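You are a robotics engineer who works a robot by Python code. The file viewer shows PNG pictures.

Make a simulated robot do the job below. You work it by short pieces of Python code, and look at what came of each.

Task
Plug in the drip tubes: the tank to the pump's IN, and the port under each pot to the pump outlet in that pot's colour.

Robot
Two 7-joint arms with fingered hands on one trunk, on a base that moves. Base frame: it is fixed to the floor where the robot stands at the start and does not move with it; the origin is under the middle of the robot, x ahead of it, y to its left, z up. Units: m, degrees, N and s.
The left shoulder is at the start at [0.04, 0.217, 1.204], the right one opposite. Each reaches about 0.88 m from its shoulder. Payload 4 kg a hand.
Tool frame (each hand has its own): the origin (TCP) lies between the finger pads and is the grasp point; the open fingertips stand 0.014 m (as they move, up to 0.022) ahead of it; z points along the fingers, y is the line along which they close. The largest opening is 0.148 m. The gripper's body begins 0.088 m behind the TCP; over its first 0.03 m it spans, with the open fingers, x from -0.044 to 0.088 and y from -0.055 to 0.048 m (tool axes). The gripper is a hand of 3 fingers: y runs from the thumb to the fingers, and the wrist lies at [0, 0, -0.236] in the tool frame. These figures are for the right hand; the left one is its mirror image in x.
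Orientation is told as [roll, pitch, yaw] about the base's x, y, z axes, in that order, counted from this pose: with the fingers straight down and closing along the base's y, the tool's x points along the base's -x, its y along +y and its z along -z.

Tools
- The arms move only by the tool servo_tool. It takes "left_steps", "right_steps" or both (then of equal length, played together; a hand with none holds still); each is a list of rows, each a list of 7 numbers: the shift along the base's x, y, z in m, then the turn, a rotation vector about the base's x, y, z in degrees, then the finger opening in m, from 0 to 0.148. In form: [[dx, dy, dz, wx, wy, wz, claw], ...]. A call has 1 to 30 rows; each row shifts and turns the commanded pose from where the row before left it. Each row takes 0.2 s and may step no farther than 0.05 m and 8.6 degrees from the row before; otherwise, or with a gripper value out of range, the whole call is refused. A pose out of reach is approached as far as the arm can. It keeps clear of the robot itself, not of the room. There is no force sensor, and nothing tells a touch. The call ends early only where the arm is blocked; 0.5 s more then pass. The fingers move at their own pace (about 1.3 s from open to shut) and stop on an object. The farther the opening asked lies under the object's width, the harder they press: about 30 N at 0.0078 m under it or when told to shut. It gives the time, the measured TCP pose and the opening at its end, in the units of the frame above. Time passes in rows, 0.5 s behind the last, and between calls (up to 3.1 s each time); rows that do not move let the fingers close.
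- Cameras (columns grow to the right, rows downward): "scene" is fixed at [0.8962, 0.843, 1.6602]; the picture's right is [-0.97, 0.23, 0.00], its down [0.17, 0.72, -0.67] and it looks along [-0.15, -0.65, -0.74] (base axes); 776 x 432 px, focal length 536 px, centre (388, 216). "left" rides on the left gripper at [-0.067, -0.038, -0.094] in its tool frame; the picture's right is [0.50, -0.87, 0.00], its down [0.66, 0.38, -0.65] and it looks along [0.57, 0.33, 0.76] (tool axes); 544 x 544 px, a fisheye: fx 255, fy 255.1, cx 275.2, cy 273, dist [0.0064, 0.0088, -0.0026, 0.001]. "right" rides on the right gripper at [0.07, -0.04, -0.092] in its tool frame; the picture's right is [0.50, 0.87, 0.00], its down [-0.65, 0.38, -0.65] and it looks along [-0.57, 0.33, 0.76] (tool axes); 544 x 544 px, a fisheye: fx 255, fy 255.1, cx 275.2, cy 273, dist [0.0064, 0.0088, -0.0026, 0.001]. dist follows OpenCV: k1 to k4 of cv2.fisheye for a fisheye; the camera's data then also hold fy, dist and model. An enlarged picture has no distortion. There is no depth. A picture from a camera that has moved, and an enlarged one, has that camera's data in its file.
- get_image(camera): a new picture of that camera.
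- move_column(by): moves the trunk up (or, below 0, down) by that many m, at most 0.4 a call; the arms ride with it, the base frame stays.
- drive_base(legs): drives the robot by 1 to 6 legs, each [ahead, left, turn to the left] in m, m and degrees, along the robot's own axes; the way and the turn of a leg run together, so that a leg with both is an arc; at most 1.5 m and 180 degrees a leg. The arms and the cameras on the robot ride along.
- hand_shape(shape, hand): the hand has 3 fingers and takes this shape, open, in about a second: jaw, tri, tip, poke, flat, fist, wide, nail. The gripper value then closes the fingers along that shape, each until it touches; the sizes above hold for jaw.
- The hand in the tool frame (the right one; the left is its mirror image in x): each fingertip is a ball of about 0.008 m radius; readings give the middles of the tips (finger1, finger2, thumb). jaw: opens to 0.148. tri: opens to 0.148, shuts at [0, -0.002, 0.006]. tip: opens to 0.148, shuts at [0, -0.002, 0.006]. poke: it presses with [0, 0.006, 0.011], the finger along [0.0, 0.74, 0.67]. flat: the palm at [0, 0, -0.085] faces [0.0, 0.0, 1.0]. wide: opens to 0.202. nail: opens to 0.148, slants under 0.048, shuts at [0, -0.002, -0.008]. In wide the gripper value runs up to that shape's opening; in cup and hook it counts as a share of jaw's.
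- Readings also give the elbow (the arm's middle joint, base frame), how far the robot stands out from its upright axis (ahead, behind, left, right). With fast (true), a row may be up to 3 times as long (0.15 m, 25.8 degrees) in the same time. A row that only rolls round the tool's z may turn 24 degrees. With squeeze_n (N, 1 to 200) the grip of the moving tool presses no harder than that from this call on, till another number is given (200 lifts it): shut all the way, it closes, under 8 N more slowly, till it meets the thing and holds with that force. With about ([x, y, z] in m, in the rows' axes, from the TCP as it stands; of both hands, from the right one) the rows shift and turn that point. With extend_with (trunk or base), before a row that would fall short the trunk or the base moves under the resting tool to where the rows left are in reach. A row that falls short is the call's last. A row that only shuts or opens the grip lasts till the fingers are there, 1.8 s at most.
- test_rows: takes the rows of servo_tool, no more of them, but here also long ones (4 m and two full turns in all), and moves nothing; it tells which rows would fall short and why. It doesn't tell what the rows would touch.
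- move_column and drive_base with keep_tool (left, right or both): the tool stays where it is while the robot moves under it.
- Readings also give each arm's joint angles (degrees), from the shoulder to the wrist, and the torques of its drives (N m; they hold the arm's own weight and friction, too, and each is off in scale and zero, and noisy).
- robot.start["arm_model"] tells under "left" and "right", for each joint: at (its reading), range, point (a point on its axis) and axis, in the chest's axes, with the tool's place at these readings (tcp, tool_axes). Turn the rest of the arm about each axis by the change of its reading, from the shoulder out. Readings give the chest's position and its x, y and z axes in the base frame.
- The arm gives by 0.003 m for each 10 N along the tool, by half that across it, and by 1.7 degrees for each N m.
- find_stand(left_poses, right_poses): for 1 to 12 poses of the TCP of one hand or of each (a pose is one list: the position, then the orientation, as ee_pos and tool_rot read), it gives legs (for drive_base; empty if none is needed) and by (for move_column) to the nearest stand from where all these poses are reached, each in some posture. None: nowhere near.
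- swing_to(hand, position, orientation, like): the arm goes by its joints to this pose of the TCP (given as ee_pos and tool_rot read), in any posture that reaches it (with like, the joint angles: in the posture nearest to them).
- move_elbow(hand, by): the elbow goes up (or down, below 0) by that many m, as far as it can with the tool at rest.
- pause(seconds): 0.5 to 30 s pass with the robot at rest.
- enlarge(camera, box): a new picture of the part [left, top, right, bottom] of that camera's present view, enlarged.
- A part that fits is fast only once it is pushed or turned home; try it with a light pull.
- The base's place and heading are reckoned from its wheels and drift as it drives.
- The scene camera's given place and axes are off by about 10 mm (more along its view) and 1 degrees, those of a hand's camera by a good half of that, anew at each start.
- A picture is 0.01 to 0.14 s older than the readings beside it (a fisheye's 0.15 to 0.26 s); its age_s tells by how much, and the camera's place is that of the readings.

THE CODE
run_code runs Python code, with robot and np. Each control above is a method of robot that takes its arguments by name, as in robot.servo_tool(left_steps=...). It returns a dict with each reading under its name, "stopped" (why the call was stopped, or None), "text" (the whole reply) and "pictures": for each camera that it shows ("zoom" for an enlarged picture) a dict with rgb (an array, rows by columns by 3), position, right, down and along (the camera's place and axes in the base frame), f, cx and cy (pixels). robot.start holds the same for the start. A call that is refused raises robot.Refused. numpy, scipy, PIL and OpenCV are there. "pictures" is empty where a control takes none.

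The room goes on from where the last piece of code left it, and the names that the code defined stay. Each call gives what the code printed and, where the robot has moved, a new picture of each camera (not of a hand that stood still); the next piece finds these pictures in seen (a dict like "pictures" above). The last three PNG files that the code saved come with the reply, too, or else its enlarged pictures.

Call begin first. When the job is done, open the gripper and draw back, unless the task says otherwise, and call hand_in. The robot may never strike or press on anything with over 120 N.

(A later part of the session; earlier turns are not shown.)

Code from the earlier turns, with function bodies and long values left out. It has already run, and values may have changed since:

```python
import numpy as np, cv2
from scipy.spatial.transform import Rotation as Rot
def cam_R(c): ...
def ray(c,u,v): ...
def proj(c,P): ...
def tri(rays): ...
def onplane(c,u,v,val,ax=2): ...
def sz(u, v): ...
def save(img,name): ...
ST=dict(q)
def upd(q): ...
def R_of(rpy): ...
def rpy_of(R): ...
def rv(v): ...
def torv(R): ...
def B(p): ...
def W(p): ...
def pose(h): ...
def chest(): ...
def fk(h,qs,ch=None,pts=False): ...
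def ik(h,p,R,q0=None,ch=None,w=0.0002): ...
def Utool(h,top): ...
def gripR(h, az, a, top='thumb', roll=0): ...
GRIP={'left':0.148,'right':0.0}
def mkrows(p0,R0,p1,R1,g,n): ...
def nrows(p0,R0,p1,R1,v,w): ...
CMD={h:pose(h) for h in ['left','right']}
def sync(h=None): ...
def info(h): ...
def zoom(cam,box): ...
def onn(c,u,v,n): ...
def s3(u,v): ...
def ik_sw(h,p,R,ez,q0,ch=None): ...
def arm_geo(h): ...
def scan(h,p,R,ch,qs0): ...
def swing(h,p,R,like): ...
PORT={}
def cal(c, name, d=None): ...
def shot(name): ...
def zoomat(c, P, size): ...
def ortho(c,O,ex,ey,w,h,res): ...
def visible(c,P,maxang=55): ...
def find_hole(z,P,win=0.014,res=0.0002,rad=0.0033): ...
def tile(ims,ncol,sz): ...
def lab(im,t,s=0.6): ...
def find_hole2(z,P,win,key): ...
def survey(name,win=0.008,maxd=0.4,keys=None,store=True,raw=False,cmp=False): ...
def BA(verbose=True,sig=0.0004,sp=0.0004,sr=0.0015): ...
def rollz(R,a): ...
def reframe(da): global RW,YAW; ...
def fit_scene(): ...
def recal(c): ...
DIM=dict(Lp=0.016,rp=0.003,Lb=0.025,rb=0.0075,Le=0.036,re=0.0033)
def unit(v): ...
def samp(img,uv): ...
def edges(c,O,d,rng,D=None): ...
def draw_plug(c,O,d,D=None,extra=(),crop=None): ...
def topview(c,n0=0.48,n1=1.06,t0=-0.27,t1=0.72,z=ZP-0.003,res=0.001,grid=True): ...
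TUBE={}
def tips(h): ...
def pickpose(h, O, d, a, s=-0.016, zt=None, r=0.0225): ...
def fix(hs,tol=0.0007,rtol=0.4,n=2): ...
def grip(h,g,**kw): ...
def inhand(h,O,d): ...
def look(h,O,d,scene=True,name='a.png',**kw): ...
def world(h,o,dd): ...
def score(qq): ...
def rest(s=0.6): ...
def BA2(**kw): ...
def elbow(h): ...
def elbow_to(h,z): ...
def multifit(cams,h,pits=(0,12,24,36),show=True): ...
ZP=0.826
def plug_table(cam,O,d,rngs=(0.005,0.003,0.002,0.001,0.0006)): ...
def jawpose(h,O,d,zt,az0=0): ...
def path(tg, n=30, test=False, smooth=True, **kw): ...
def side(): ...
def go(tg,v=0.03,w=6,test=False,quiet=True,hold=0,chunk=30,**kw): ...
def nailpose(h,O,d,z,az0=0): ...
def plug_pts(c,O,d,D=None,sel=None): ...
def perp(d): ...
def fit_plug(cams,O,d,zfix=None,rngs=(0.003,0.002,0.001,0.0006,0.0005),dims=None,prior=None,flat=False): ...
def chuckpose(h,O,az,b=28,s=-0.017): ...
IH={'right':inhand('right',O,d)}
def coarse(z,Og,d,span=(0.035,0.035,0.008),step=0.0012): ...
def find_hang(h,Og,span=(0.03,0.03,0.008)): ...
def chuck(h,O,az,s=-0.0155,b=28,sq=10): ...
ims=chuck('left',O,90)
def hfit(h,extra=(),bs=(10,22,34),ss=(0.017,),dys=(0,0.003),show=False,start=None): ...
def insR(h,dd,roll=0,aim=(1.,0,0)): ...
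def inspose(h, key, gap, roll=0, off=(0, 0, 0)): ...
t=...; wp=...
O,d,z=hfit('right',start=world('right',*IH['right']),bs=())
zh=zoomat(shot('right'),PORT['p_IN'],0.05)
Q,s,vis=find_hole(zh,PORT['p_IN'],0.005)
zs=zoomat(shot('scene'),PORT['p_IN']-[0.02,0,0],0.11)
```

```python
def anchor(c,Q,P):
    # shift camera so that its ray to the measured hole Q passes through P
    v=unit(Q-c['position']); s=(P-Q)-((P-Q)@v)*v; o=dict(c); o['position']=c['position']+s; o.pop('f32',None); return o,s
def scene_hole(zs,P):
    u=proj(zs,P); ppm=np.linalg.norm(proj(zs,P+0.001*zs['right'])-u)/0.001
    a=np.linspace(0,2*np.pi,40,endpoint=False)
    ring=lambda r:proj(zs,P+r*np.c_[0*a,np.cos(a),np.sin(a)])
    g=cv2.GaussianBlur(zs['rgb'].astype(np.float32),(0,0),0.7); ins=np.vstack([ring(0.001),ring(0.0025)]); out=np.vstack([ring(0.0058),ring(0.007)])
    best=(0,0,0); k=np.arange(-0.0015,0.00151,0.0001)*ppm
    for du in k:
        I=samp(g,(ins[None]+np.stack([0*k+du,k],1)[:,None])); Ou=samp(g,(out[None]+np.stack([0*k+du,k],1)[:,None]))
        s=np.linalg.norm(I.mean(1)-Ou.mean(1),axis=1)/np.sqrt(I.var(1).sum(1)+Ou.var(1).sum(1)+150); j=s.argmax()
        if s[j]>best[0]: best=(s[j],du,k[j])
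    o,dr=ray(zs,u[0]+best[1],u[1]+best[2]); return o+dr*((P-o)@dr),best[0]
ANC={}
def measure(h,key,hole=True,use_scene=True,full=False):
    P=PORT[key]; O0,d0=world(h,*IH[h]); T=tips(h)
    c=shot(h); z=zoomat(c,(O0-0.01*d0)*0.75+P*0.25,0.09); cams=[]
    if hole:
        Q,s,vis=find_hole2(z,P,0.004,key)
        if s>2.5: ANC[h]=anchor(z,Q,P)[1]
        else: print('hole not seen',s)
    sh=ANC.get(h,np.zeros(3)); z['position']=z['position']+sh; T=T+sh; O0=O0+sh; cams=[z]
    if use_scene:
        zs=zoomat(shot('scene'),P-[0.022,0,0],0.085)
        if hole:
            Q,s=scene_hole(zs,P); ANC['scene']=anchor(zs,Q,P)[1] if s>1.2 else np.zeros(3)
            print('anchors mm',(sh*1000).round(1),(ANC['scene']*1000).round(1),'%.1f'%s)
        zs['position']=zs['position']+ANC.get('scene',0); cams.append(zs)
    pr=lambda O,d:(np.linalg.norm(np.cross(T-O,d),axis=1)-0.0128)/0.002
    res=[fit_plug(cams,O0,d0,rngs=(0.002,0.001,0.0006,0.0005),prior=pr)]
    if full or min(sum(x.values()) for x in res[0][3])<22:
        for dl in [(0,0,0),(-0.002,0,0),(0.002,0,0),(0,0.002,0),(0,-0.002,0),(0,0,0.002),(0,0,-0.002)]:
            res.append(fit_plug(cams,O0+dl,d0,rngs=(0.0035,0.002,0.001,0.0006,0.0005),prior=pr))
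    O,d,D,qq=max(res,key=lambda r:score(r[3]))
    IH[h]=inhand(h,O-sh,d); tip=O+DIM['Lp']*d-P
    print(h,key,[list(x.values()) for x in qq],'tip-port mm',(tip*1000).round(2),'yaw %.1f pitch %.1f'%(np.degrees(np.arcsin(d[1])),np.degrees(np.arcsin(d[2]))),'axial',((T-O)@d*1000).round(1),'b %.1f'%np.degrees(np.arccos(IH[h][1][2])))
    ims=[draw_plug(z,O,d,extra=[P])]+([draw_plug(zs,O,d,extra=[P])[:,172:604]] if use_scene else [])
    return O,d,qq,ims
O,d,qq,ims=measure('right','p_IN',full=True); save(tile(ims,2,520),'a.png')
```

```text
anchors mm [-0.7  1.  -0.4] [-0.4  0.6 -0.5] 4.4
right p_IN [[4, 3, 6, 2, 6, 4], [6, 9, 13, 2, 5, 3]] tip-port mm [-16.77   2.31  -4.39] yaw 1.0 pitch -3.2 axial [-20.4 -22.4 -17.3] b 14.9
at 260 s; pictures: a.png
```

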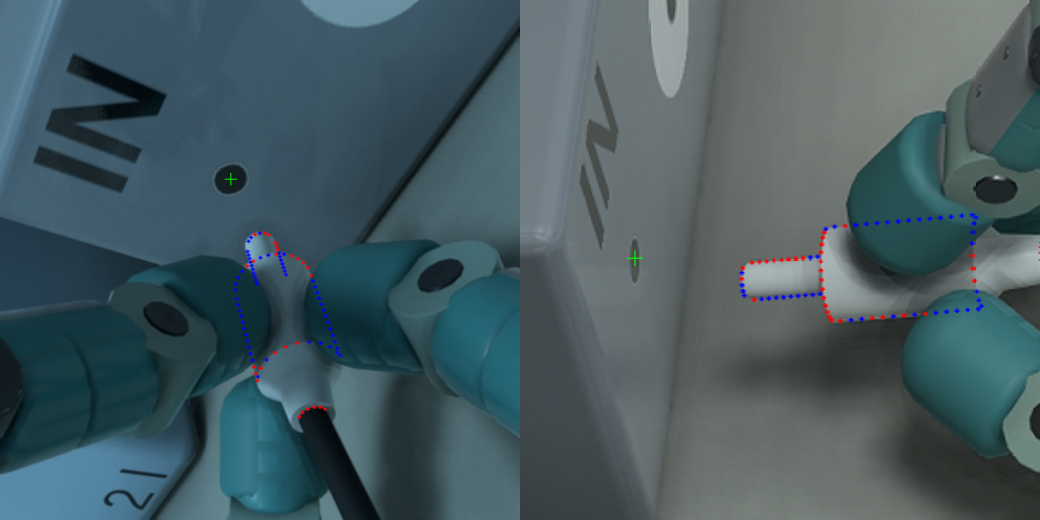

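```python
def align(h,key,O,d,gap,rot=True,v=0.004,aim=(1.,0,0),off=(0,0,0)):
    tip=O+DIM['Lp']*d; tgt=PORT[key]-[gap,0,0]+np.array(off); p,R=CMD[h]
    Rc=Rot.from_rotvec(np.cross(d,unit(aim))).as_matrix() if rot else np.eye(3)
    pm=pose(h)[0]+ANC.get(h,0)
    p2=p+(tgt-tip)+(Rc@(pm-tip)-(pm-tip))
    return go({h:(p2,Rc@R,None)},v=v,w=2)
def force(h,tau0):
    qs=ST[h+'_joint angles']; p,R=fk(h,qs); J=[]
    for i in range(7):
        q2=list(qs); q2[i]+=0.5; J.append((fk(h,q2)[0]-p)/np.radians(0.5))
    w=np.array([1,1,1.5,2,6,6,6.]); dt=np.array(ST[h+'_joint torques'])-tau0
    return np.linalg.lstsq(np.array(J)*w[:,None],dt*w,rcond=None)[0]
align('right','p_IN',O,d,0.005); rest(0.5)
O,d,qq,ims=measure('right','p_IN'); save(tile(ims,2,520),'a.png'); info('right')
```

```text
hole not seen 2.1481192111968994
anchors mm [-0.7  1.  -0.4] [-0.3  0.8 -0.6] 3.3
right p_IN [[3, 5, 9, 5, 5, 5], [5, 5, 6, 4, 3, 2]] tip-port mm [-4.07 -1.35 -0.29] yaw -0.7 pitch 0.1 axial [-22.1 -22.6 -17.4] b 15.0
right [0.8983 0.4259 0.8661] q [67.1, -18.9, -104.2, 57.4, 21.8, -89.3, -49.3] elbow [0.593 0.162 1.016] gap 0.0104
at 262 s; pictures: scene, right, a.png
```

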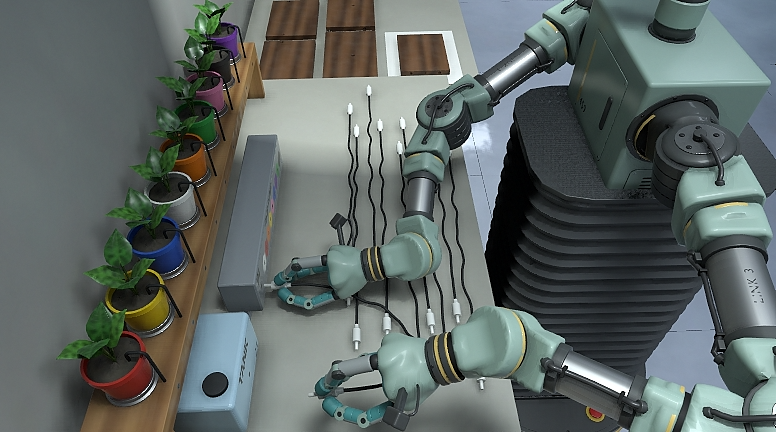

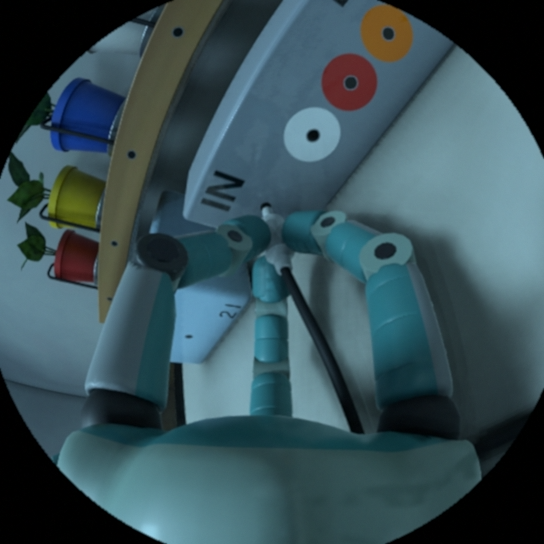

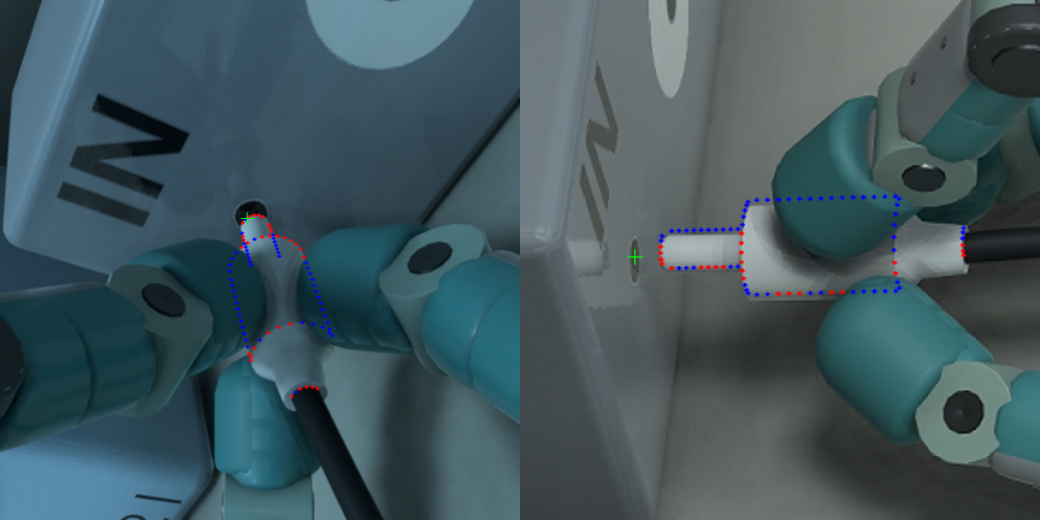

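```python
def ring_hole(z,P,win=0.003,frac=0.5):
    res=0.0001; im,xs,ys=ortho(z,P,[0,-1,0],[0,0,-1],2*win+0.012,2*win+0.012,res)
    g=cv2.GaussianBlur(im.astype(np.float32).mean(2),(0,0),1.5); gx=cv2.Sobel(g,-1,1,0)/8; gy=cv2.Sobel(g,-1,0,1)/8
    a=np.linspace(0,2*np.pi,48,endpoint=False); k=np.arange(-win,win,res)/res; c0=(len(xs)-1)/2
    X,Y=np.meshgrid(k+c0,k+c0); S=[]
    for t in a:
        x=(X+RH/res*np.cos(t)).astype(np.float32);y=(Y+RH/res*np.sin(t)).astype(np.float32)
        u=cv2.remap(gx,x,y,cv2.INTER_LINEAR);v=cv2.remap(gy,x,y,cv2.INTER_LINEAR)
        r=u*np.cos(t)+v*np.sin(t); S.append(np.sqrt(np.maximum(r,0)*(np.maximum(r,0)/(np.hypot(u,v)+1e-3))**6))
    S=np.sort(np.array(S),0)[int(48*(1-frac)*0.6):].mean(0); j,i=np.unravel_index(S.argmax(),S.shape)
    return P+np.array([0,-k[i]*res,-k[j]*res]),float(S[j,i])
c=shot('right'); zz=zoomat(c,PORT['p_white'],0.05); Q,s,vis=find_hole(zz,PORT['p_white'],0.005)
im,xs,ys=ortho(zz,Q,[0,-1,0],[0,0,-1],0.014,0.014,0.0001); rr=np.hypot(*np.meshgrid(xs,ys)); print([(round(r*1000,1),int(im.mean(2)[np.abs(rr-r)<0.00008].mean())) for r in np.arange(0.0026,0.0048,0.0002)])
RH=0.0033
print('white',(Q-PORT['p_white'])*1000,(ring_hole(zz,PORT['p_white'])[0]-PORT['p_white'])*1000)
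zz=zoomat(c,PORT['p_IN']-[0.015,0,0],0.09); Q,s=ring_hole(zz,PORT['p_IN']); print('IN',(Q-PORT['p_IN'])*1000,s)
im,xs,ys=ortho(zz,Q,[0,-1,0],[0,0,-1],0.02,0.02,0.00007); im=np.ascontiguousarray(im); cv2.circle(im,(143,143),int(RH/0.00007),(255,0,0),1); save(im,'a.png')
```

```text
[(np.float64(2.6), 25), (np.float64(2.8), 25), (np.float64(3.0), 25), (np.float64(3.2), 27), (np.float64(3.4), 44), (np.float64(3.6), 76), (np.float64(3.8), 90), (np.float64(4.0), 94), (np.float64(4.2), 113), (np.float64(4.4), 129), (np.float64(4.6), 132)]
white [ 0.     -1.5469  0.1996] [ 0.  -1.7  0.3]
IN [ 0.  -2.5  0.3] 2.751157886358444
at 266 s; pictures: a.png
```

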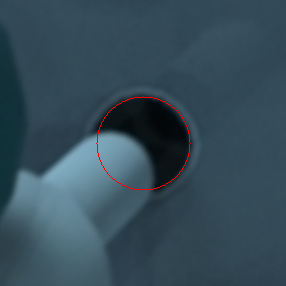

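```python
RH=0.0035
def measure(h,key,hole=True,use_scene=True,full=False):
    P=PORT[key]; O0,d0=world(h,*IH[h]); T=tips(h)
    c=shot(h); z=zoomat(c,(O0-0.01*d0)*0.75+P*0.25,0.09); cams=[]; s1=0
    if hole:
        Q,s1=ring_hole(z,P,0.0045)
        if s1>1.0: ANC[h]=anchor(z,Q,P)[1]
        else: print('hole not seen',s1)
    sh=ANC.get(h,np.zeros(3)); z['position']=z['position']+sh; T=T+sh; O0=O0+sh; cams=[z]
    if use_scene:
        zs=zoomat(shot('scene'),P-[0.022,0,0],0.085)
        if hole:
            Q,s=scene_hole(zs,P)
            if s>1.2: SANC[key]=anchor(zs,Q,P)[1]
            print('anchors mm',(sh*1000).round(1),'%.1f'%s1,(SANC.get(key,np.zeros(3))*1000).round(1),'%.1f'%s)
        zs['position']=zs['position']+SANC.get(key,0); cams.append(zs)
    pr=lambda O,d:(np.linalg.norm(np.cross(T-O,d),axis=1)-0.0128)/0.002
    res=[fit_plug(cams,O0,d0,rngs=(0.002,0.001,0.0006,0.0005),prior=pr)]
    if full or min(sum(x.values()) for x in res[0][3])<28:
        for dl in [(0,0,0),(-0.002,0,0),(0.002,0,0),(0,0.002,0),(0,-0.002,0),(0,0,0.002),(0,0,-0.002)]:
            res.append(fit_plug(cams,O0+dl,d0,rngs=(0.0035,0.002,0.001,0.0006,0.0005),prior=pr))
    O,d,D,qq=max(res,key=lambda r:score(r[3]))
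    IH[h]=inhand(h,O-sh,d); tip=O+DIM['Lp']*d-P
    print(h,key,[list(x.values()) for x in qq],'tip-port mm',(tip*1000).round(2),'yaw %.1f pitch %.1f'%(np.degrees(np.arcsin(d[1])),np.degrees(np.arcsin(d[2]))),'axial',((T-O)@d*1000).round(1),'b %.1f'%np.degrees(np.arccos(IH[h][1][2])))
    ims=[draw_plug(z,O,d,extra=[P])]+([draw_plug(zs,O,d,extra=[P])[:,172:604]] if use_scene else [])
    return O,d,qq,ims
SANC={}
O,d,qq,ims=measure('right','p_IN')
align('right','p_IN',O,d,0.003); rest(0.5)
O,d,qq,ims=measure('right','p_IN')
align('right','p_IN',O,d,0.001,rot=False)
tau0=np.array(ST['right_joint torques']); e0=pose('right')[0]-CMD['right'][0]
def push(h,dx,v=0.002):
    go({h:(CMD[h][0]+[dx,0,0],None,None)},v=v)
    e=pose(h)[0]-CMD[h][0]-e0; F=force(h,tau0)
    print('push err mm',(e*1000).round(1),'F',F.round(1),'gap',ST[h+'_finger_gap']); return e,F
for i in range(3):
    e,F=push('right',0.003)
    if F[0]>6: break
rest(0.5); O,d,qq,im2=measure('right','p_IN',hole=False); save(tile(ims+im2,4,380),'a.png')
```

```text
anchors mm [-0.8  1.9  0.3] 2.8 [-0.3  0.8 -0.6] 3.3
right p_IN [[4, 5, 9, 6, 4, 5], [3, 7, 7, 4, 3, 4]] tip-port mm [-4.28 -0.58  0.4 ] yaw -0.7 pitch 0.0 axial [-22.  -22.5 -17.4] b 14.9
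anchors mm [-0.3  0.4 -0.2] 3.0 [-0.4 -0.  -0.1] 3.5
right p_IN [[3, 6, 5, 2, 5, 4], [10, 10, 14, 3, 5, 3]] tip-port mm [-2.87  0.45  0.78] yaw -0.6 pitch 0.4 axial [-21.6 -22.4 -17. ] b 15.4
push err mm [ 1.4 -0.9 -0.3] F [ 1.  -0.3 -0.1] gap 0.0106
push err mm [-0.2 -0.4 -0.2] F [1.6 0.3 0.1] gap 0.0106
push err mm [-0.6  0.6 -1.1] F [ 1.8 -0.7 -0.1] gap 0.0107
right p_IN [[3, 0, 5, 0, 5, 4], [11, 14, 9, 0, 4, 3]] tip-port mm [ 7.08 -0.35 -0.32] yaw -0.3 pitch -0.5 axial [-22.1 -22.8 -17.7] b 14.5
at 281 s; pictures: scene, right, a.png
```

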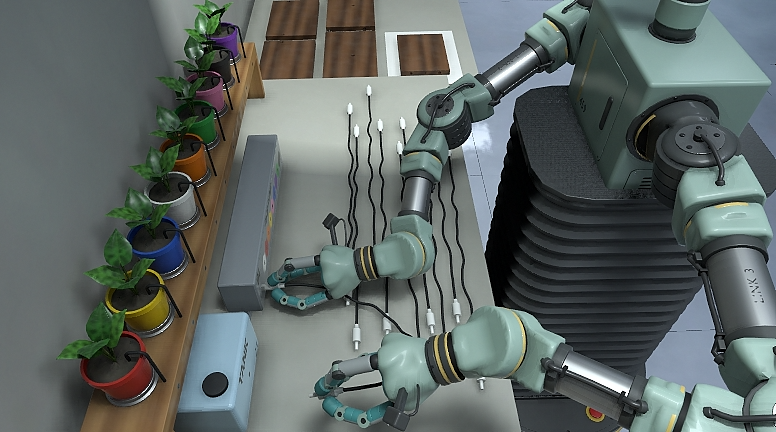

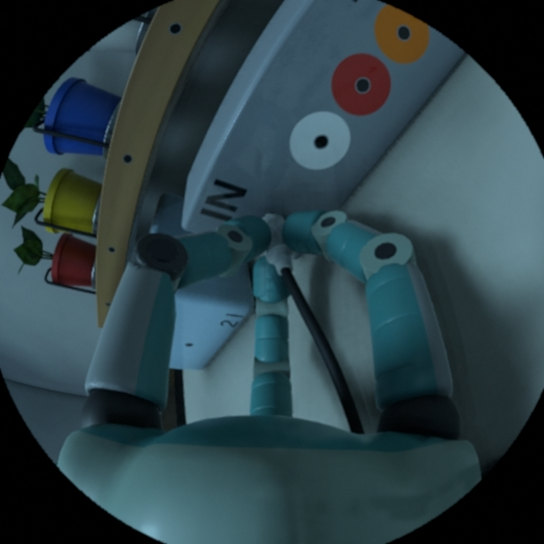

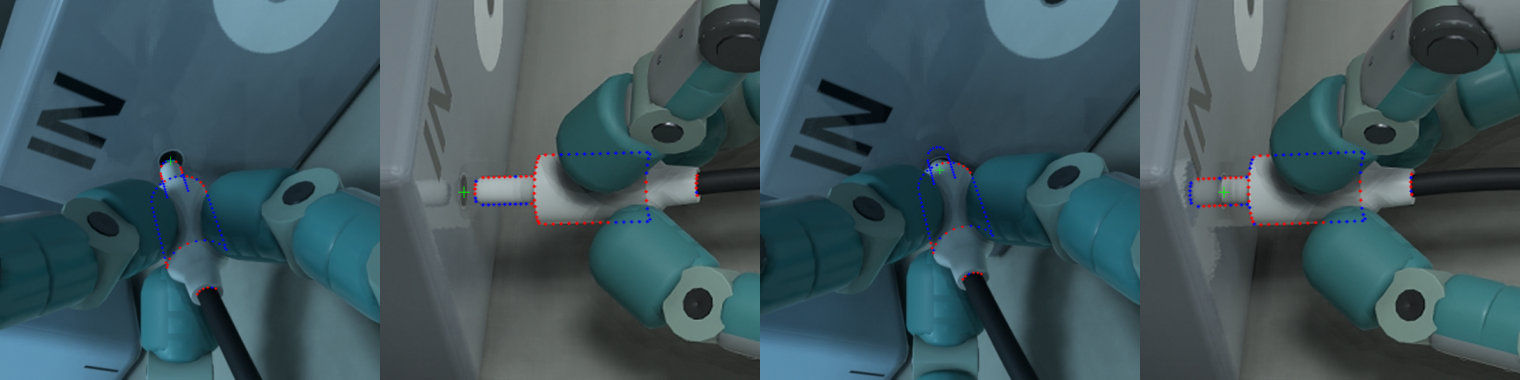

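```python
for i in range(7):
    e,F=push('right',0.002)
    if F[0]>12: break
rest(0.5); O,d,qq,im2=measure('right','p_IN',hole=False,full=True); save(tile(im2,2,500),'a.png')
```

```text
push err mm [-0.2  0.1  0.4] F [ 5.  -0.  -0.3] gap 0.0108
push err mm [-0.6 -0.5 -0.1] F [ 6.6  0.3 -0.4] gap 0.0108
push err mm [-1.9 -0.1 -0.4] F [ 8.2  0.8 -0.4] gap 0.0109
push err mm [-3.1 -0.4  0.7] F [10.5  1.1 -0.3] gap 0.0111
push err mm [-2.3 -0.4 -0.2] F [ 7.9  0.9 -0.6] gap 0.0114
push err mm [-3.   0.9  0.8] F [10.6  1.7 -0.8] gap 0.0114
right at [0.9188 0.4271 0.8656] err mm [-5.3  2.2  0.6] deg [-0.1  0.2 -0.1] gap 0.0114 stopped: None
push err mm [-4.6  1.   0.8] F [14.5  2.7 -2.1] gap 0.0114
right p_IN [[4, 0, 10, 0, 5, 4], [1, 0, 11, 0, 4, 4]] tip-port mm [14.24 -0.25 -0.14] yaw -0.8 pitch 1.0 axial [-19.3 -20.1 -16.3] b 16.2
at 290 s; pictures: scene, right, a.png
```

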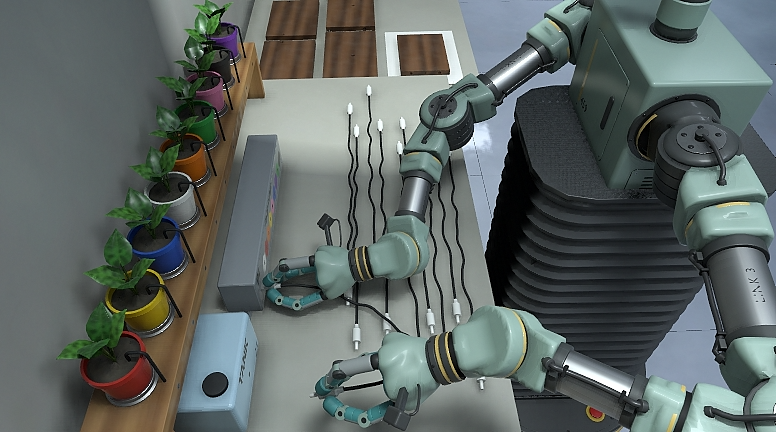

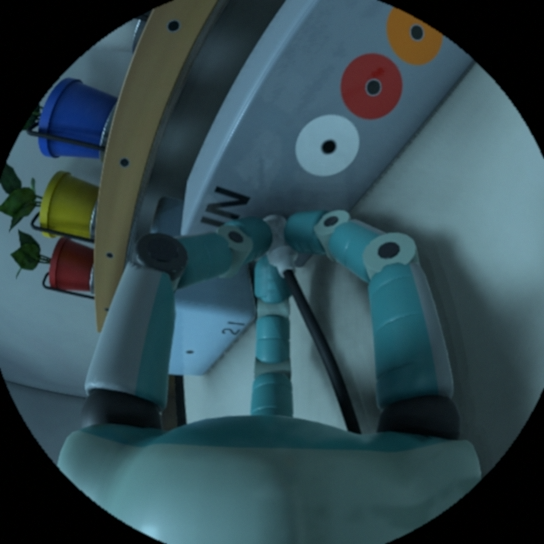

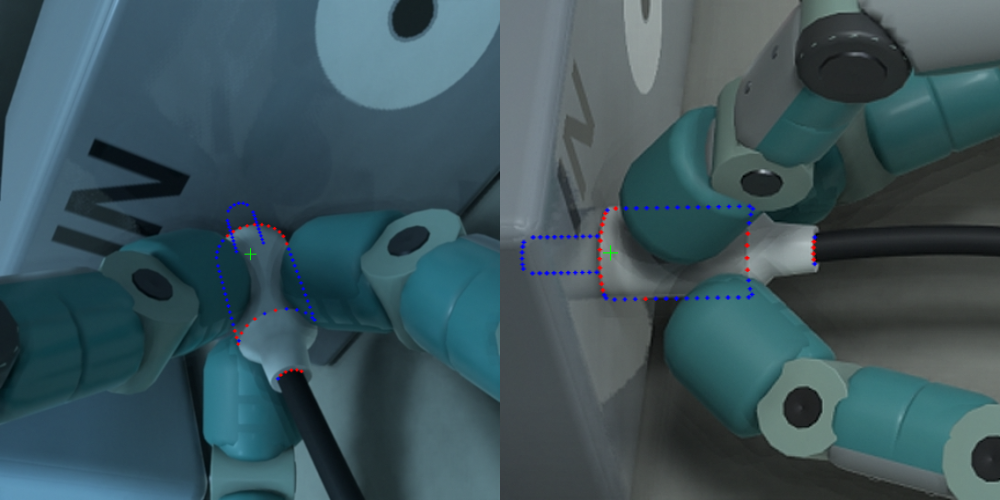

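```python
for dx in [-0.004,-0.0015,-0.001,-0.001]:
    e,F=push('right',dx)
    if F[0]<-3: break
rest(0.5); O,d,qq,im2=measure('right','p_IN',hole=False); save(tile(im2,2,400),'a.png')
```

```text
push err mm [-1.2  0.2  0.5] F [ 6.7 -0.5 -1.4] gap 0.0123
push err mm [0.1 0.1 0.5] F [ 3.9 -0.7 -1.2] gap 0.0121
push err mm [0.7 0.7 0.6] F [ 0.7 -1.8 -0. ] gap 0.0119
push err mm [1.4 0.2 0.5] F [ 1.1 -1.5 -0.1] gap 0.0119
right p_IN [[4, 0, 8, 0, 6, 3], [0, 1, 12, 0, 5, 3]] tip-port mm [14.38 -0.98  0.25] yaw 0.6 pitch 0.3 axial [-20.8 -21.3 -16.8] b 15.2
at 298 s; pictures: scene, a.png
```

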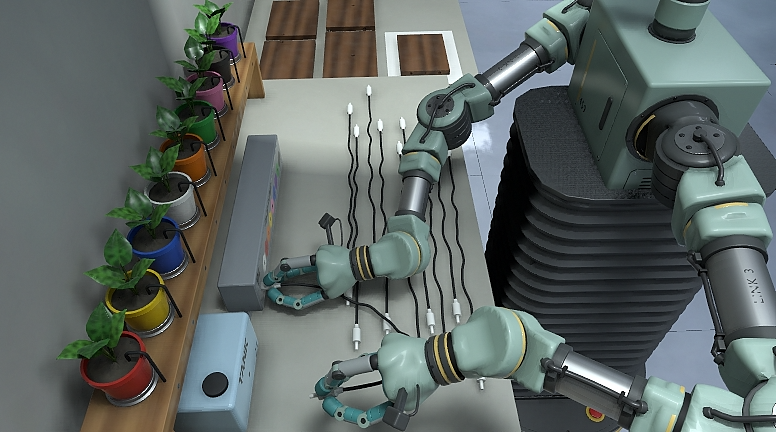

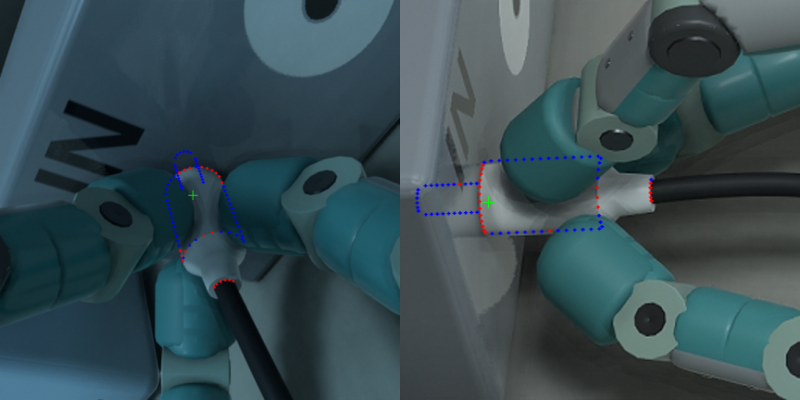

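```python
e,F=push('right',-0.002); rest(0.5); O,d,qq,im1=measure('right','p_IN',hole=False)
e,F=push('right',0.007); e,F=push('right',-0.003)
go({'right':(None,None,0.03)},hold=1)
p,R=CMD['right']; path({'right':[(p+[-0.02,0,0.008],R),(p+[-0.04,-0.005,0.07],R),([0.84,0.18,1.02],gripR('right',0,55))]},n=18); info('right')
def seat(key,size=0.07):
    P=PORT[key]; zs=zoomat(shot('scene'),P-[0.018,0,0],size); zs['position']=zs['position']+SANC.get(key,0)
    pr=lambda O,d:np.r_[(O[2]-P[2])/0.0003,d[1:]/0.03]
    O,d,D,qq=max([fit_plug([zs],P-[k,0,0],[1.,0,0],rngs=(0.002,0.001,0.0006),prior=pr) for k in (0,0.003)],key=lambda r:sum(r[3][0][k] for k in ('shoulder','end','rear')))
    print(key,'shoulder-face mm',((O-P)*1000).round(1),d,list(qq[0].values())); return lab(draw_plug(zs,O,d,extra=[P])[:,172:604],key)
im=seat('p_IN'); save(tile([im1[1],im],2,400),'a.png')
```

```text
push err mm [ 3.1 -1.   1.2] F [-3.  -1.3  0.3] gap 0.0106
right p_IN [[4, 0, 1, 0, 6, 4], [8, 2, 13, 0, 4, 3]] tip-port mm [14.32 -0.31 -0.67] yaw 1.5 pitch -1.0 axial [-20.3 -21.3 -17.4] b 13.9
push err mm [-2.2 -0.2  0.3] F [ 8.1  1.9 -0.8] gap 0.0118
push err mm [ 0.5 -0.1  0.3] F [ 2.9  0.4 -0.1] gap 0.0118
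right [0.8389 0.1807 1.0204] q [79.8, 21.8, -76.2, 117.3, 72.8, -123.5, -56.3] elbow [ 0.626 -0.094  1.096] gap 0.0292
p_IN shoulder-face mm [ 0.3 -0.3 -0. ] [ 0.9999 -0.0131 -0.0067] [24, 1, 13, 0, 3, 4]
at 314 s; pictures: scene, right, a.png
```

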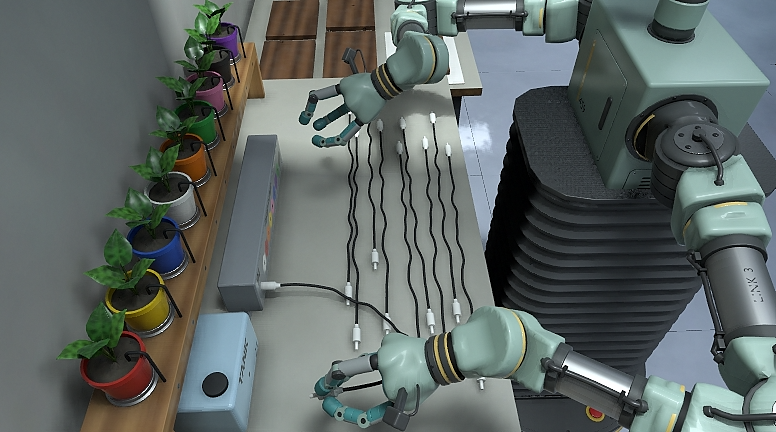

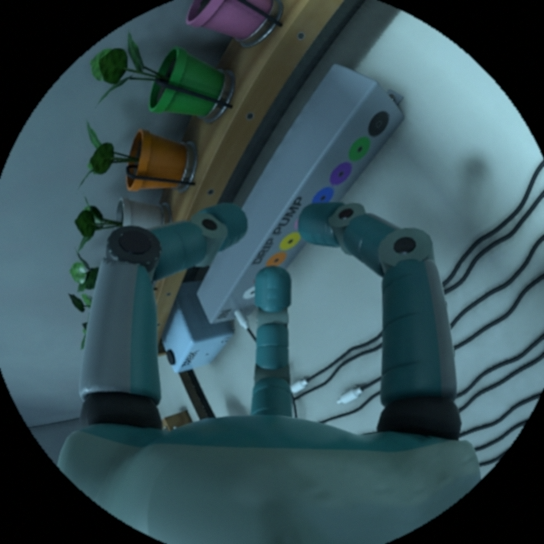

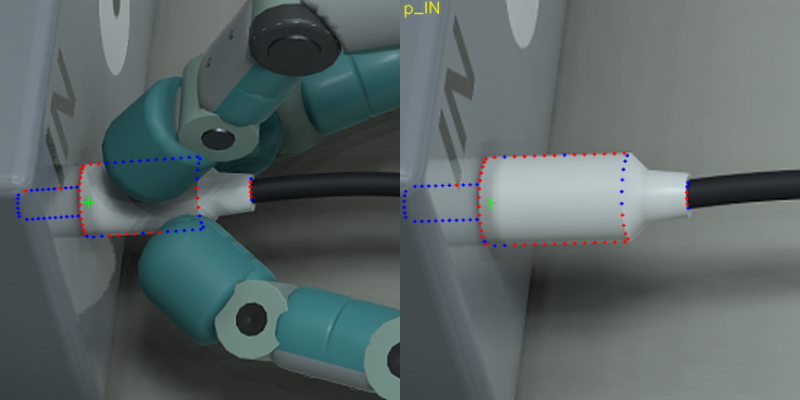

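```python
O,d,z=hfit('left'); IH['left']=inhand('left',O,d)
p,R=inspose('left','tank',0.016)
wp={'left':[(p+[-0.03,0.02,0.05],R),(p,R)]}; t=path(dict(wp),test=True); print(t[:60])
if t.startswith('every'): path(wp,n=16); info('left')
rest(0.5); ANC.clear()
O,d,qq,ims=measure('left','tank',full=True); save(tile(ims,2,500),'a.png')
```

```text
left [[6, 2, 4, 5, 1, 5]] in hand [-0.0025  0.0025  0.0204] [-0.0021 -0.1495  0.9888] b 8.6 side -0.1 tipdist [0.0099 0.0143 0.0154] axial [-0.0163 -0.0148 -0.0135]
every row is in reach
left fingertips at the last pose, as n
left [0.8903 0.5919 0.8652] q [51.6, 60.6, -84.6, 101.4, -21.5, -54.3, -51.4] elbow [0.462 0.755 1.028] gap 0.009
anchors mm [0.2 0.3 0.2] 3.2 [-0.9  0.5 -0.5] 8.0
left tank [[2, 4, 6, 6, 1, 7], [6, 10, 6, 3, 2, 4]] tip-port mm [-17.32  -0.83   0.7 ] yaw 0.7 pitch -0.6 axial [-14.9 -14.1 -12.8] b 8.1
at 319 s; pictures: scene, left, a.png
```

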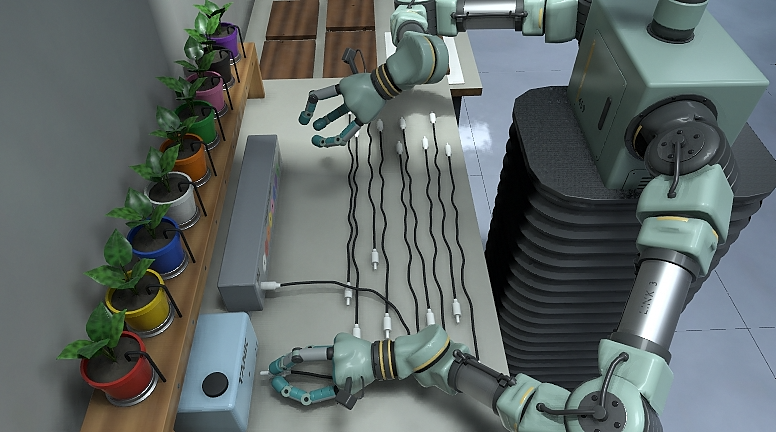

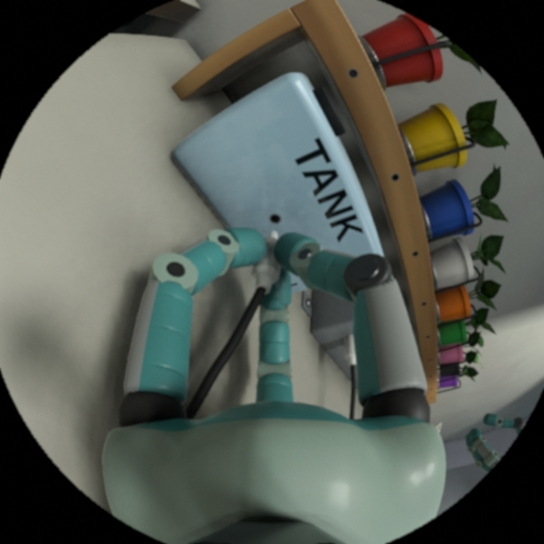

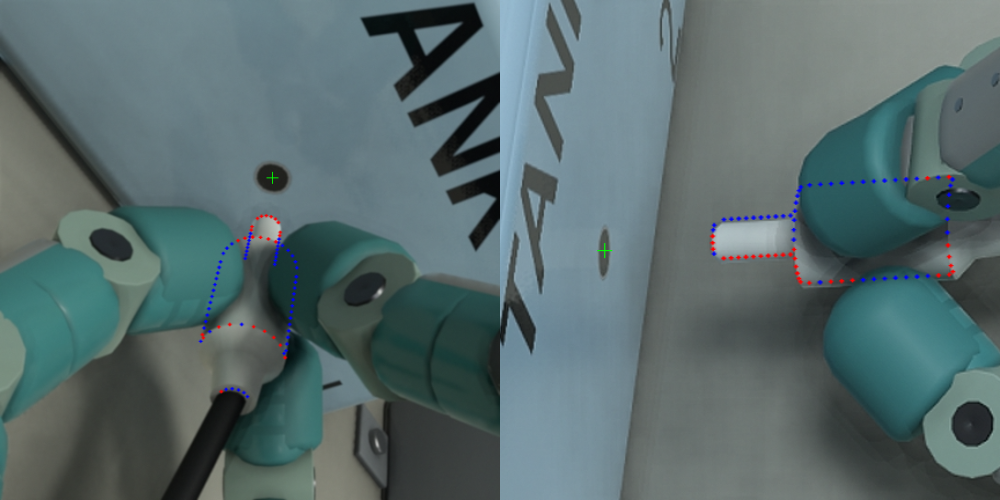

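```python
def aimfor(h,bmin):
    b=np.degrees(np.arccos(IH[h][1][2])); x=np.radians(min(5,max(0,bmin-b))); return (np.cos(x),0,-np.sin(x))
def insert(h,key,O,d,bmin=0,use_scene=True,fmax=14):
    global tau0,e0
    align(h,key,O,d,0.006,aim=aimfor(h,bmin)); rest(0.5)
    O,d,qq,ims=measure(h,key,use_scene=use_scene)
    e=O+DIM['Lp']*d-PORT[key]
    if np.hypot(e[1],e[2])>0.002:
        align(h,key,O,d,0.005,aim=aimfor(h,bmin)); rest(0.5); O,d,qq,ims=measure(h,key,use_scene=use_scene)
    align(h,key,O,d,0.002,rot=False)
    tau0=np.array(ST[h+'_joint torques']); e0=pose(h)[0]-CMD[h][0]; x=-0.002
    for i in range(2):
        e,F=push(h,0.004); x+=0.004
        if F[0]>5.5:
            print('blocked at entry'); rest(0.5); O,d,qq,im2=measure(h,key,hole=False,use_scene=use_scene); push(h,-0.008); return False,ims+im2
    for i in range(6):
        e,F=push(h,0.005 if i==0 else 0.003 if i<3 else 0.002)
        if F[0]>fmax: break
    rest(0.5); O,d,qq,im2=measure(h,key,hole=False,use_scene=use_scene)
    return (O-PORT[key])[0]>-0.0008,ims+im2
ok,ims=insert('left','tank',O,d); print(ok); save(tile(ims,4,380),'a.png')
```

```text
anchors mm [ 0.1  0.3 -0.2] 3.1 [-0.9  0.5 -0.5] 5.8
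left tank [[7, 4, 5, 6, 1, 7], [2, 6, 7, 4, 4, 4]] tip-port mm [-6.6  -0.27 -0.22] yaw -0.4 pitch -0.3 axial [-14.2 -13.1 -11.9] b 8.1
push err mm [ 0.8 -0.2  0.2] F [ 1.3 -1.4  0. ] gap 0.0091
push err mm [-0.9  1.3  0.7] F [ 3.5 -1.5  0.1] gap 0.0092
push err mm [-2.1  0.7  0.2] F [ 6.6 -1.2 -0.5] gap 0.0093
push err mm [-5.   1.1  0.4] F [ 8.6 -0.9 -0.9] gap 0.0097
push err mm [-3.   0.2 -1.1] F [ 9.1 -1.7 -1.7] gap 0.0098
push err mm [-4.   0.8 -0.3] F [11.1 -2.  -1.6] gap 0.0103
left at [0.924  0.5937 0.8643] err mm [-5.5  0.3 -0.5] deg [-0.3 -0.1 -0.6] gap 0.0105 stopped: None
push err mm [-5.7  0.9 -0.5] F [14.5 -2.6 -2.5] gap 0.0105
left tank [[3, 0, 3, 0, 0, 9], [5, 0, 4, 0, 2, 4]] tip-port mm [15.15 -0.84 -1.9 ] yaw 1.9 pitch -0.2 axial [-12.9 -13.5 -11.4] b 8.3
True
at 335 s; pictures: scene, left, a.png
```

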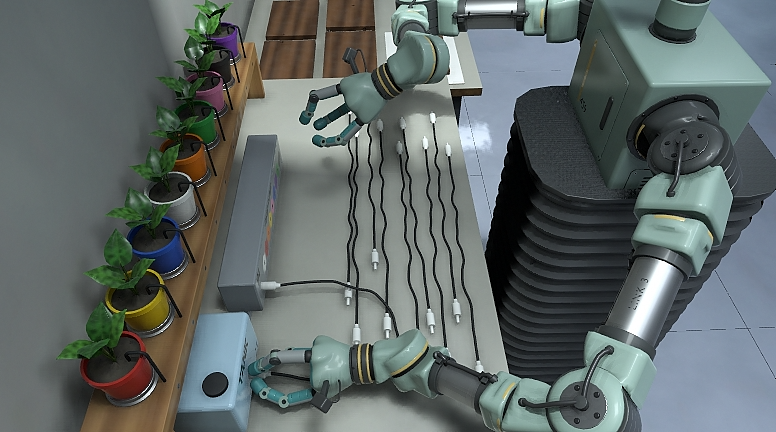

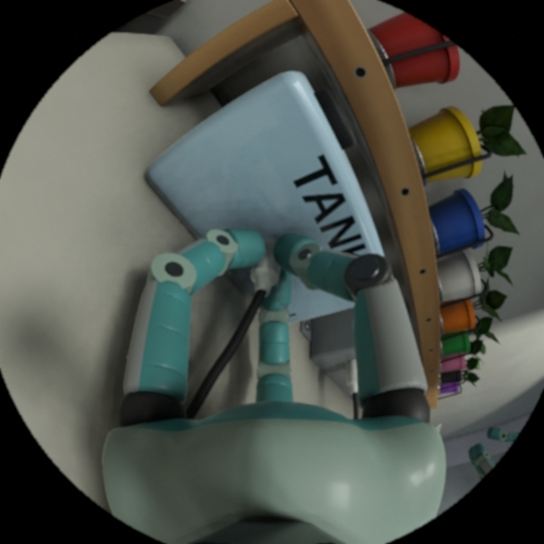

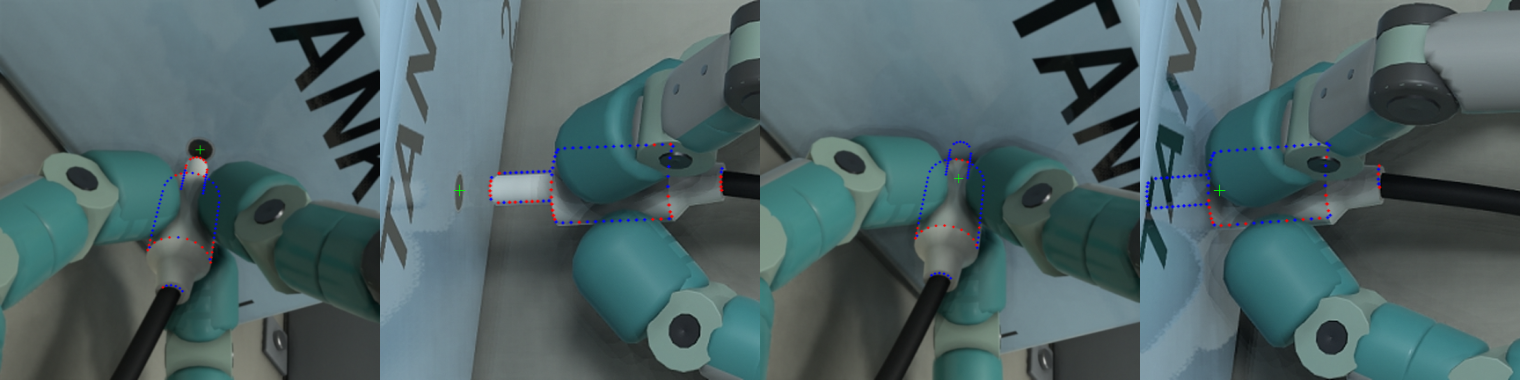

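```python
def pulltest(h,key,use_scene=True):
    e=pose(h)[0]-CMD[h][0]-e0
    e,F=push(h,min(e[0],-0.003)-0.001,v=0.004)
    for i in range(3):
        if F[0]<-1.5 or e[0]>0.0025: break
        e,F=push(h,-0.0015)
    rest(0.5); O,d,qq,im=measure(h,key,hole=False,use_scene=use_scene)
    push(h,0.006,v=0.003); push(h,-0.003,v=0.003)
    return (O-PORT[key])[0]>-0.001,im
ok,im1=pulltest('left','tank'); print(ok)
go({'left':(None,None,0.03)},hold=1)
p,R=CMD['left']; path({'left':[(p+[-0.02,0,0.008],R),(p+[-0.04,0.0,0.07],R),([0.83,0.72,1.06],gripR('left',0,50))]},n=18); info('left')
im=seat('tank'); save(tile([im1[1],im],2,400),'a.png'); save(topview(shot('scene')),'b.png')
```

```text
push err mm [ 0.2  0.7 -0.4] F [ 0.7 -2.6  0.2] gap 0.0105
push err mm [ 1.   0.5 -0.2] F [-3.1 -2.4  1.1] gap 0.0103
left tank [[5, 0, 6, 0, 2, 6], [6, 0, 5, 0, 4, 3]] tip-port mm [14.45 -0.18  0.23] yaw 0.8 pitch -0.3 axial [-14.  -14.1 -12.2] b 7.8
push err mm [-4.3  0.1  0.4] F [ 9.8 -3.  -1.5] gap 0.0103
push err mm [-1.6  0.1  0.4] F [ 1.1 -3.  -0.3] gap 0.0103
True
left [0.8309 0.72   1.0602] q [99.4, 81.1, -89.2, 104.9, 87.8, -63.5, -131.8] elbow [0.385 0.813 1.169] gap 0.0309
tank shoulder-face mm [0.2 0.5 0.1] [ 1.      0.0007 -0.0042] [22, 0, 12, 3, 4, 4]
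at 344 s; pictures: scene, left, a.png, b.png
```

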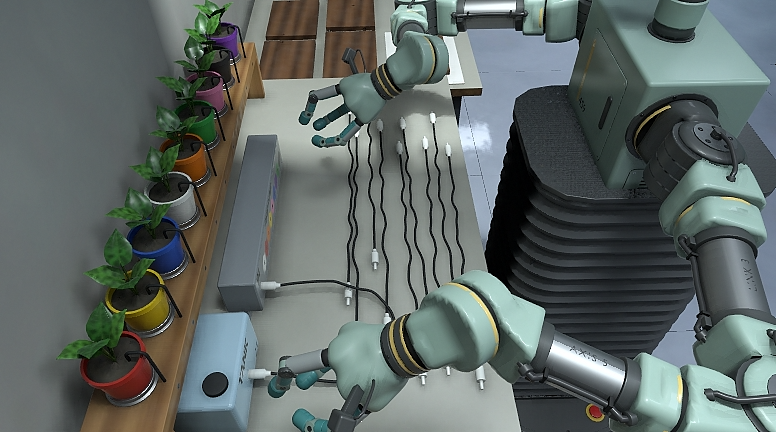

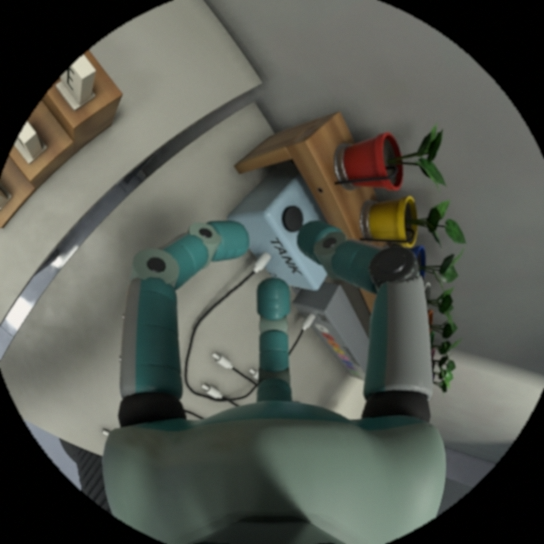

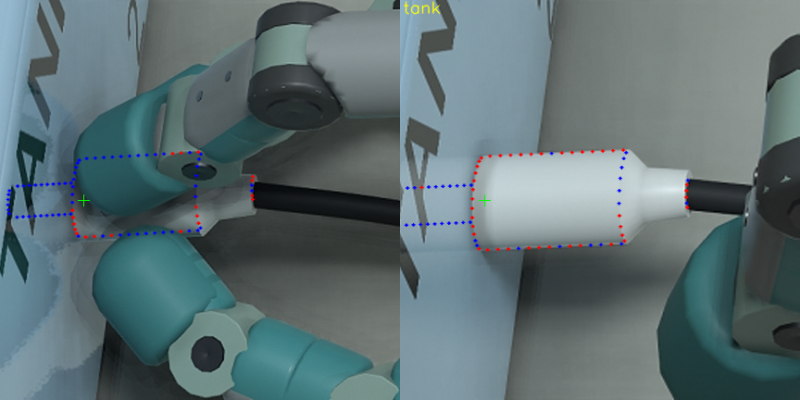

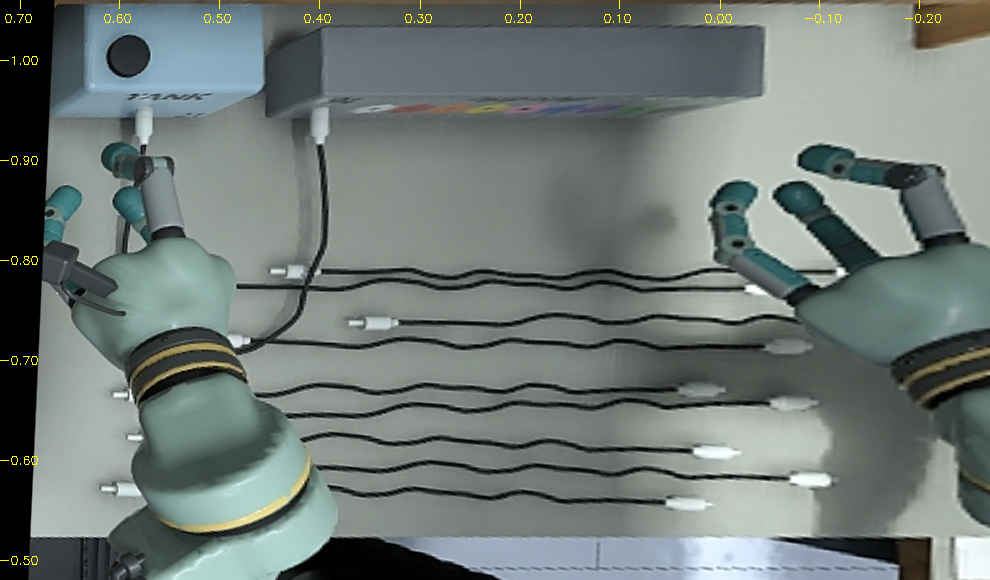

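```python
DONE=['p_IN','tank']
def shape(h,s,g):
    upd(robot.hand_shape(shape=s,hand=h)); GRIP[h]=0.148
    if g is not None: GRIP[h]=g
def P_(tg,n=20,**kw):
    t=path({h:list(v) for h,v in tg.items()},n=n,test=True)
    if not t.startswith('every'): print(t[:700]); raise RuntimeError('path not in reach')
    if not path(tg,n=n,**kw): raise RuntimeError('path stopped')
    for h in tg:
        if np.linalg.norm(pose(h)[0]-CMD[h][0])>0.012: sync(h); raise RuntimeError('fell short')
        if elbow(h)[2]<1.0: print('elbow low',h,elbow(h))
def G(tg,**kw):
    if not go(tg,**kw): raise RuntimeError('move failed')
def hover(i,O=None,d=None):
    h='right'; d=np.array([0,-1.,0]) if d is None else d
    O=TUBE[i]['right']+0.014*d if O is None else O; O[2]=ZP
    p,R=nailpose(h,O,d,0.92)
    G({h:([p[0],p[1]+0.01,1.02],R,0.05),'left':([0.74,0.56,1.0],gripR('left',90,-28),0.07)})
    shape(h,'nail',0.036); G({h:(p+[-0.005,0,0],R,0.036)}); rest(0.5); info(h)
    O,d,qq,z=plug_table(h,O,d); print(O,d,qq)
    return O,d,qq,draw_plug(z,O,d)
O,d,qq,im=hover(2); save(im,'a.png')
```

```text
right [ 0.7761 -0.133   0.9186] q [76.8, 51.6, -68.9, 86.3, 124.0, -123.4, -106.0] elbow [ 0.521 -0.249  1.115] gap 0.0457
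[ 0.7894 -0.1411  0.826 ] [-0.006  -1.     -0.0004] [{'body': 11, 'pin': 12, 'shoulder': 10, 'tip': 1, 'end': 0, 'rear': 1}]
at 352 s; pictures: scene, right, left, a.png
```

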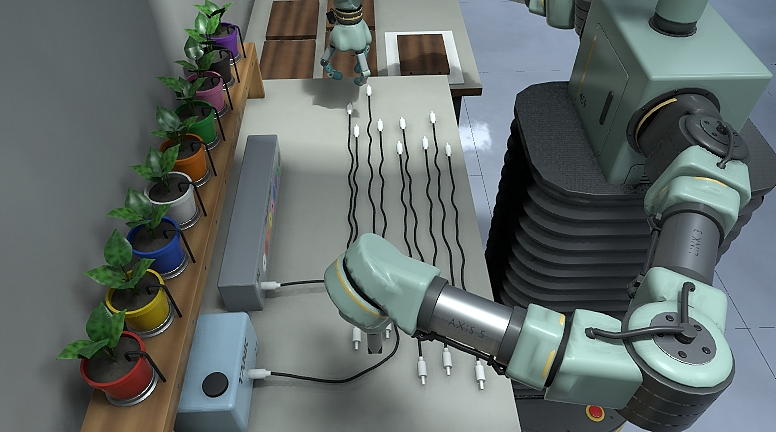

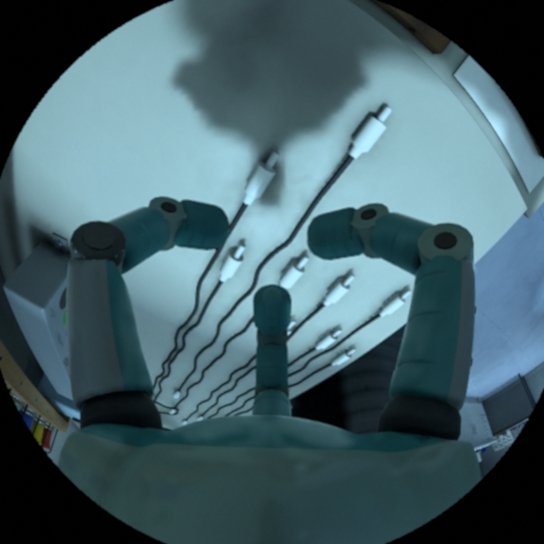

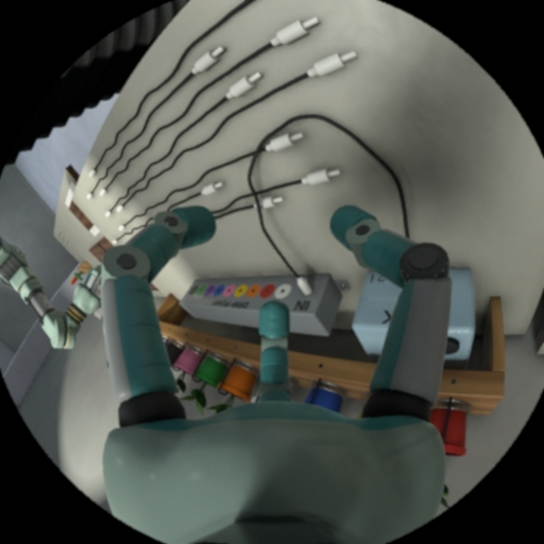

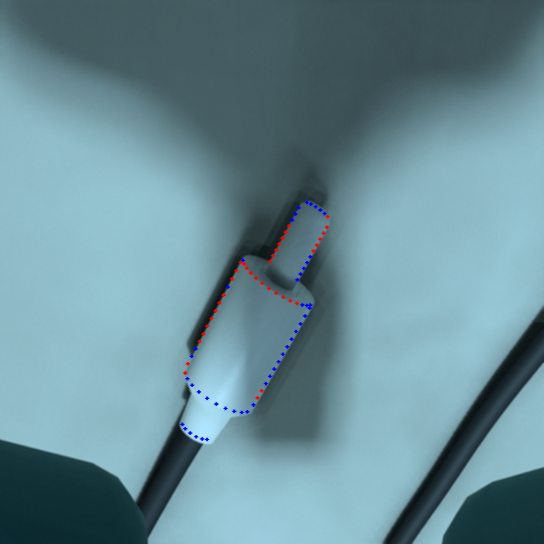

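```python
def pick(O,d,h='right'):
    p,R=nailpose(h,O,d,0.845); G({h:(p,R,0.036)},v=0.02); fix(h)
    p,R=nailpose(h,O,d,0.827); G({h:(p,R,None)},v=0.009)
    p,R=nailpose(h,O,d,0.8202); G({h:(p,R,None)},v=0.004); print('err',((pose(h)[0]-p)*1000).round(1),tips(h)[:,2])
    go({h:(None,None,0.0)},hold=1,squeeze_n=5); rest(0.5); g0=ST[h+'_finger_gap']
    G({h:(CMD[h][0]+[0,0,0.024],None,None)},v=0.008); rest(0.5); print('gap',g0,ST[h+'_finger_gap'],ST[h+'_fingertips'])
    z=zoomat(shot(h),pose(h)[0],0.075)
    return 0.013<ST[h+'_finger_gap']<0.024,z['rgb']
def held(h,lo=0.013):
    if ST[h+'_finger_gap']<lo: raise RuntimeError(h+' lost the plug')
def lift(n_hang=0.77):
    h='right'; p=CMD[h][0].copy(); tt=min(p[1],-0.10); nn=min(max(p[0],0.70),0.78)
    P_({h:[([p[0],p[1]-0.01,0.95],CMD[h][1]),([nn,tt-0.02,1.10],gripR(h,0,25))]},n=22); held(h)
    P_({h:[([nn,tt-0.02,1.28],gripR(h,10,55)),([n_hang,tt,1.44],gripR(h,20,78))]},n=28); held(h); info(h)
ok,im=pick(O,d); save(im,'a.png')
if ok: lift()
```

```text
err [-1.5  1.   0. ] [0.8281 0.828  0.8274]
gap 0.0166 0.0166 [[0.0121, 0.0062, -0.0088], [-0.0123, 0.0075, -0.0079], [0.0002, -0.0176, -0.0083]]
right [ 0.7693 -0.128   1.4403] q [102.3, 56.2, -29.8, 95.0, 111.0, -102.3, -132.9] elbow [ 0.481 -0.28   1.229] gap 0.0166
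at 370 s; pictures: scene, right, a.png
```

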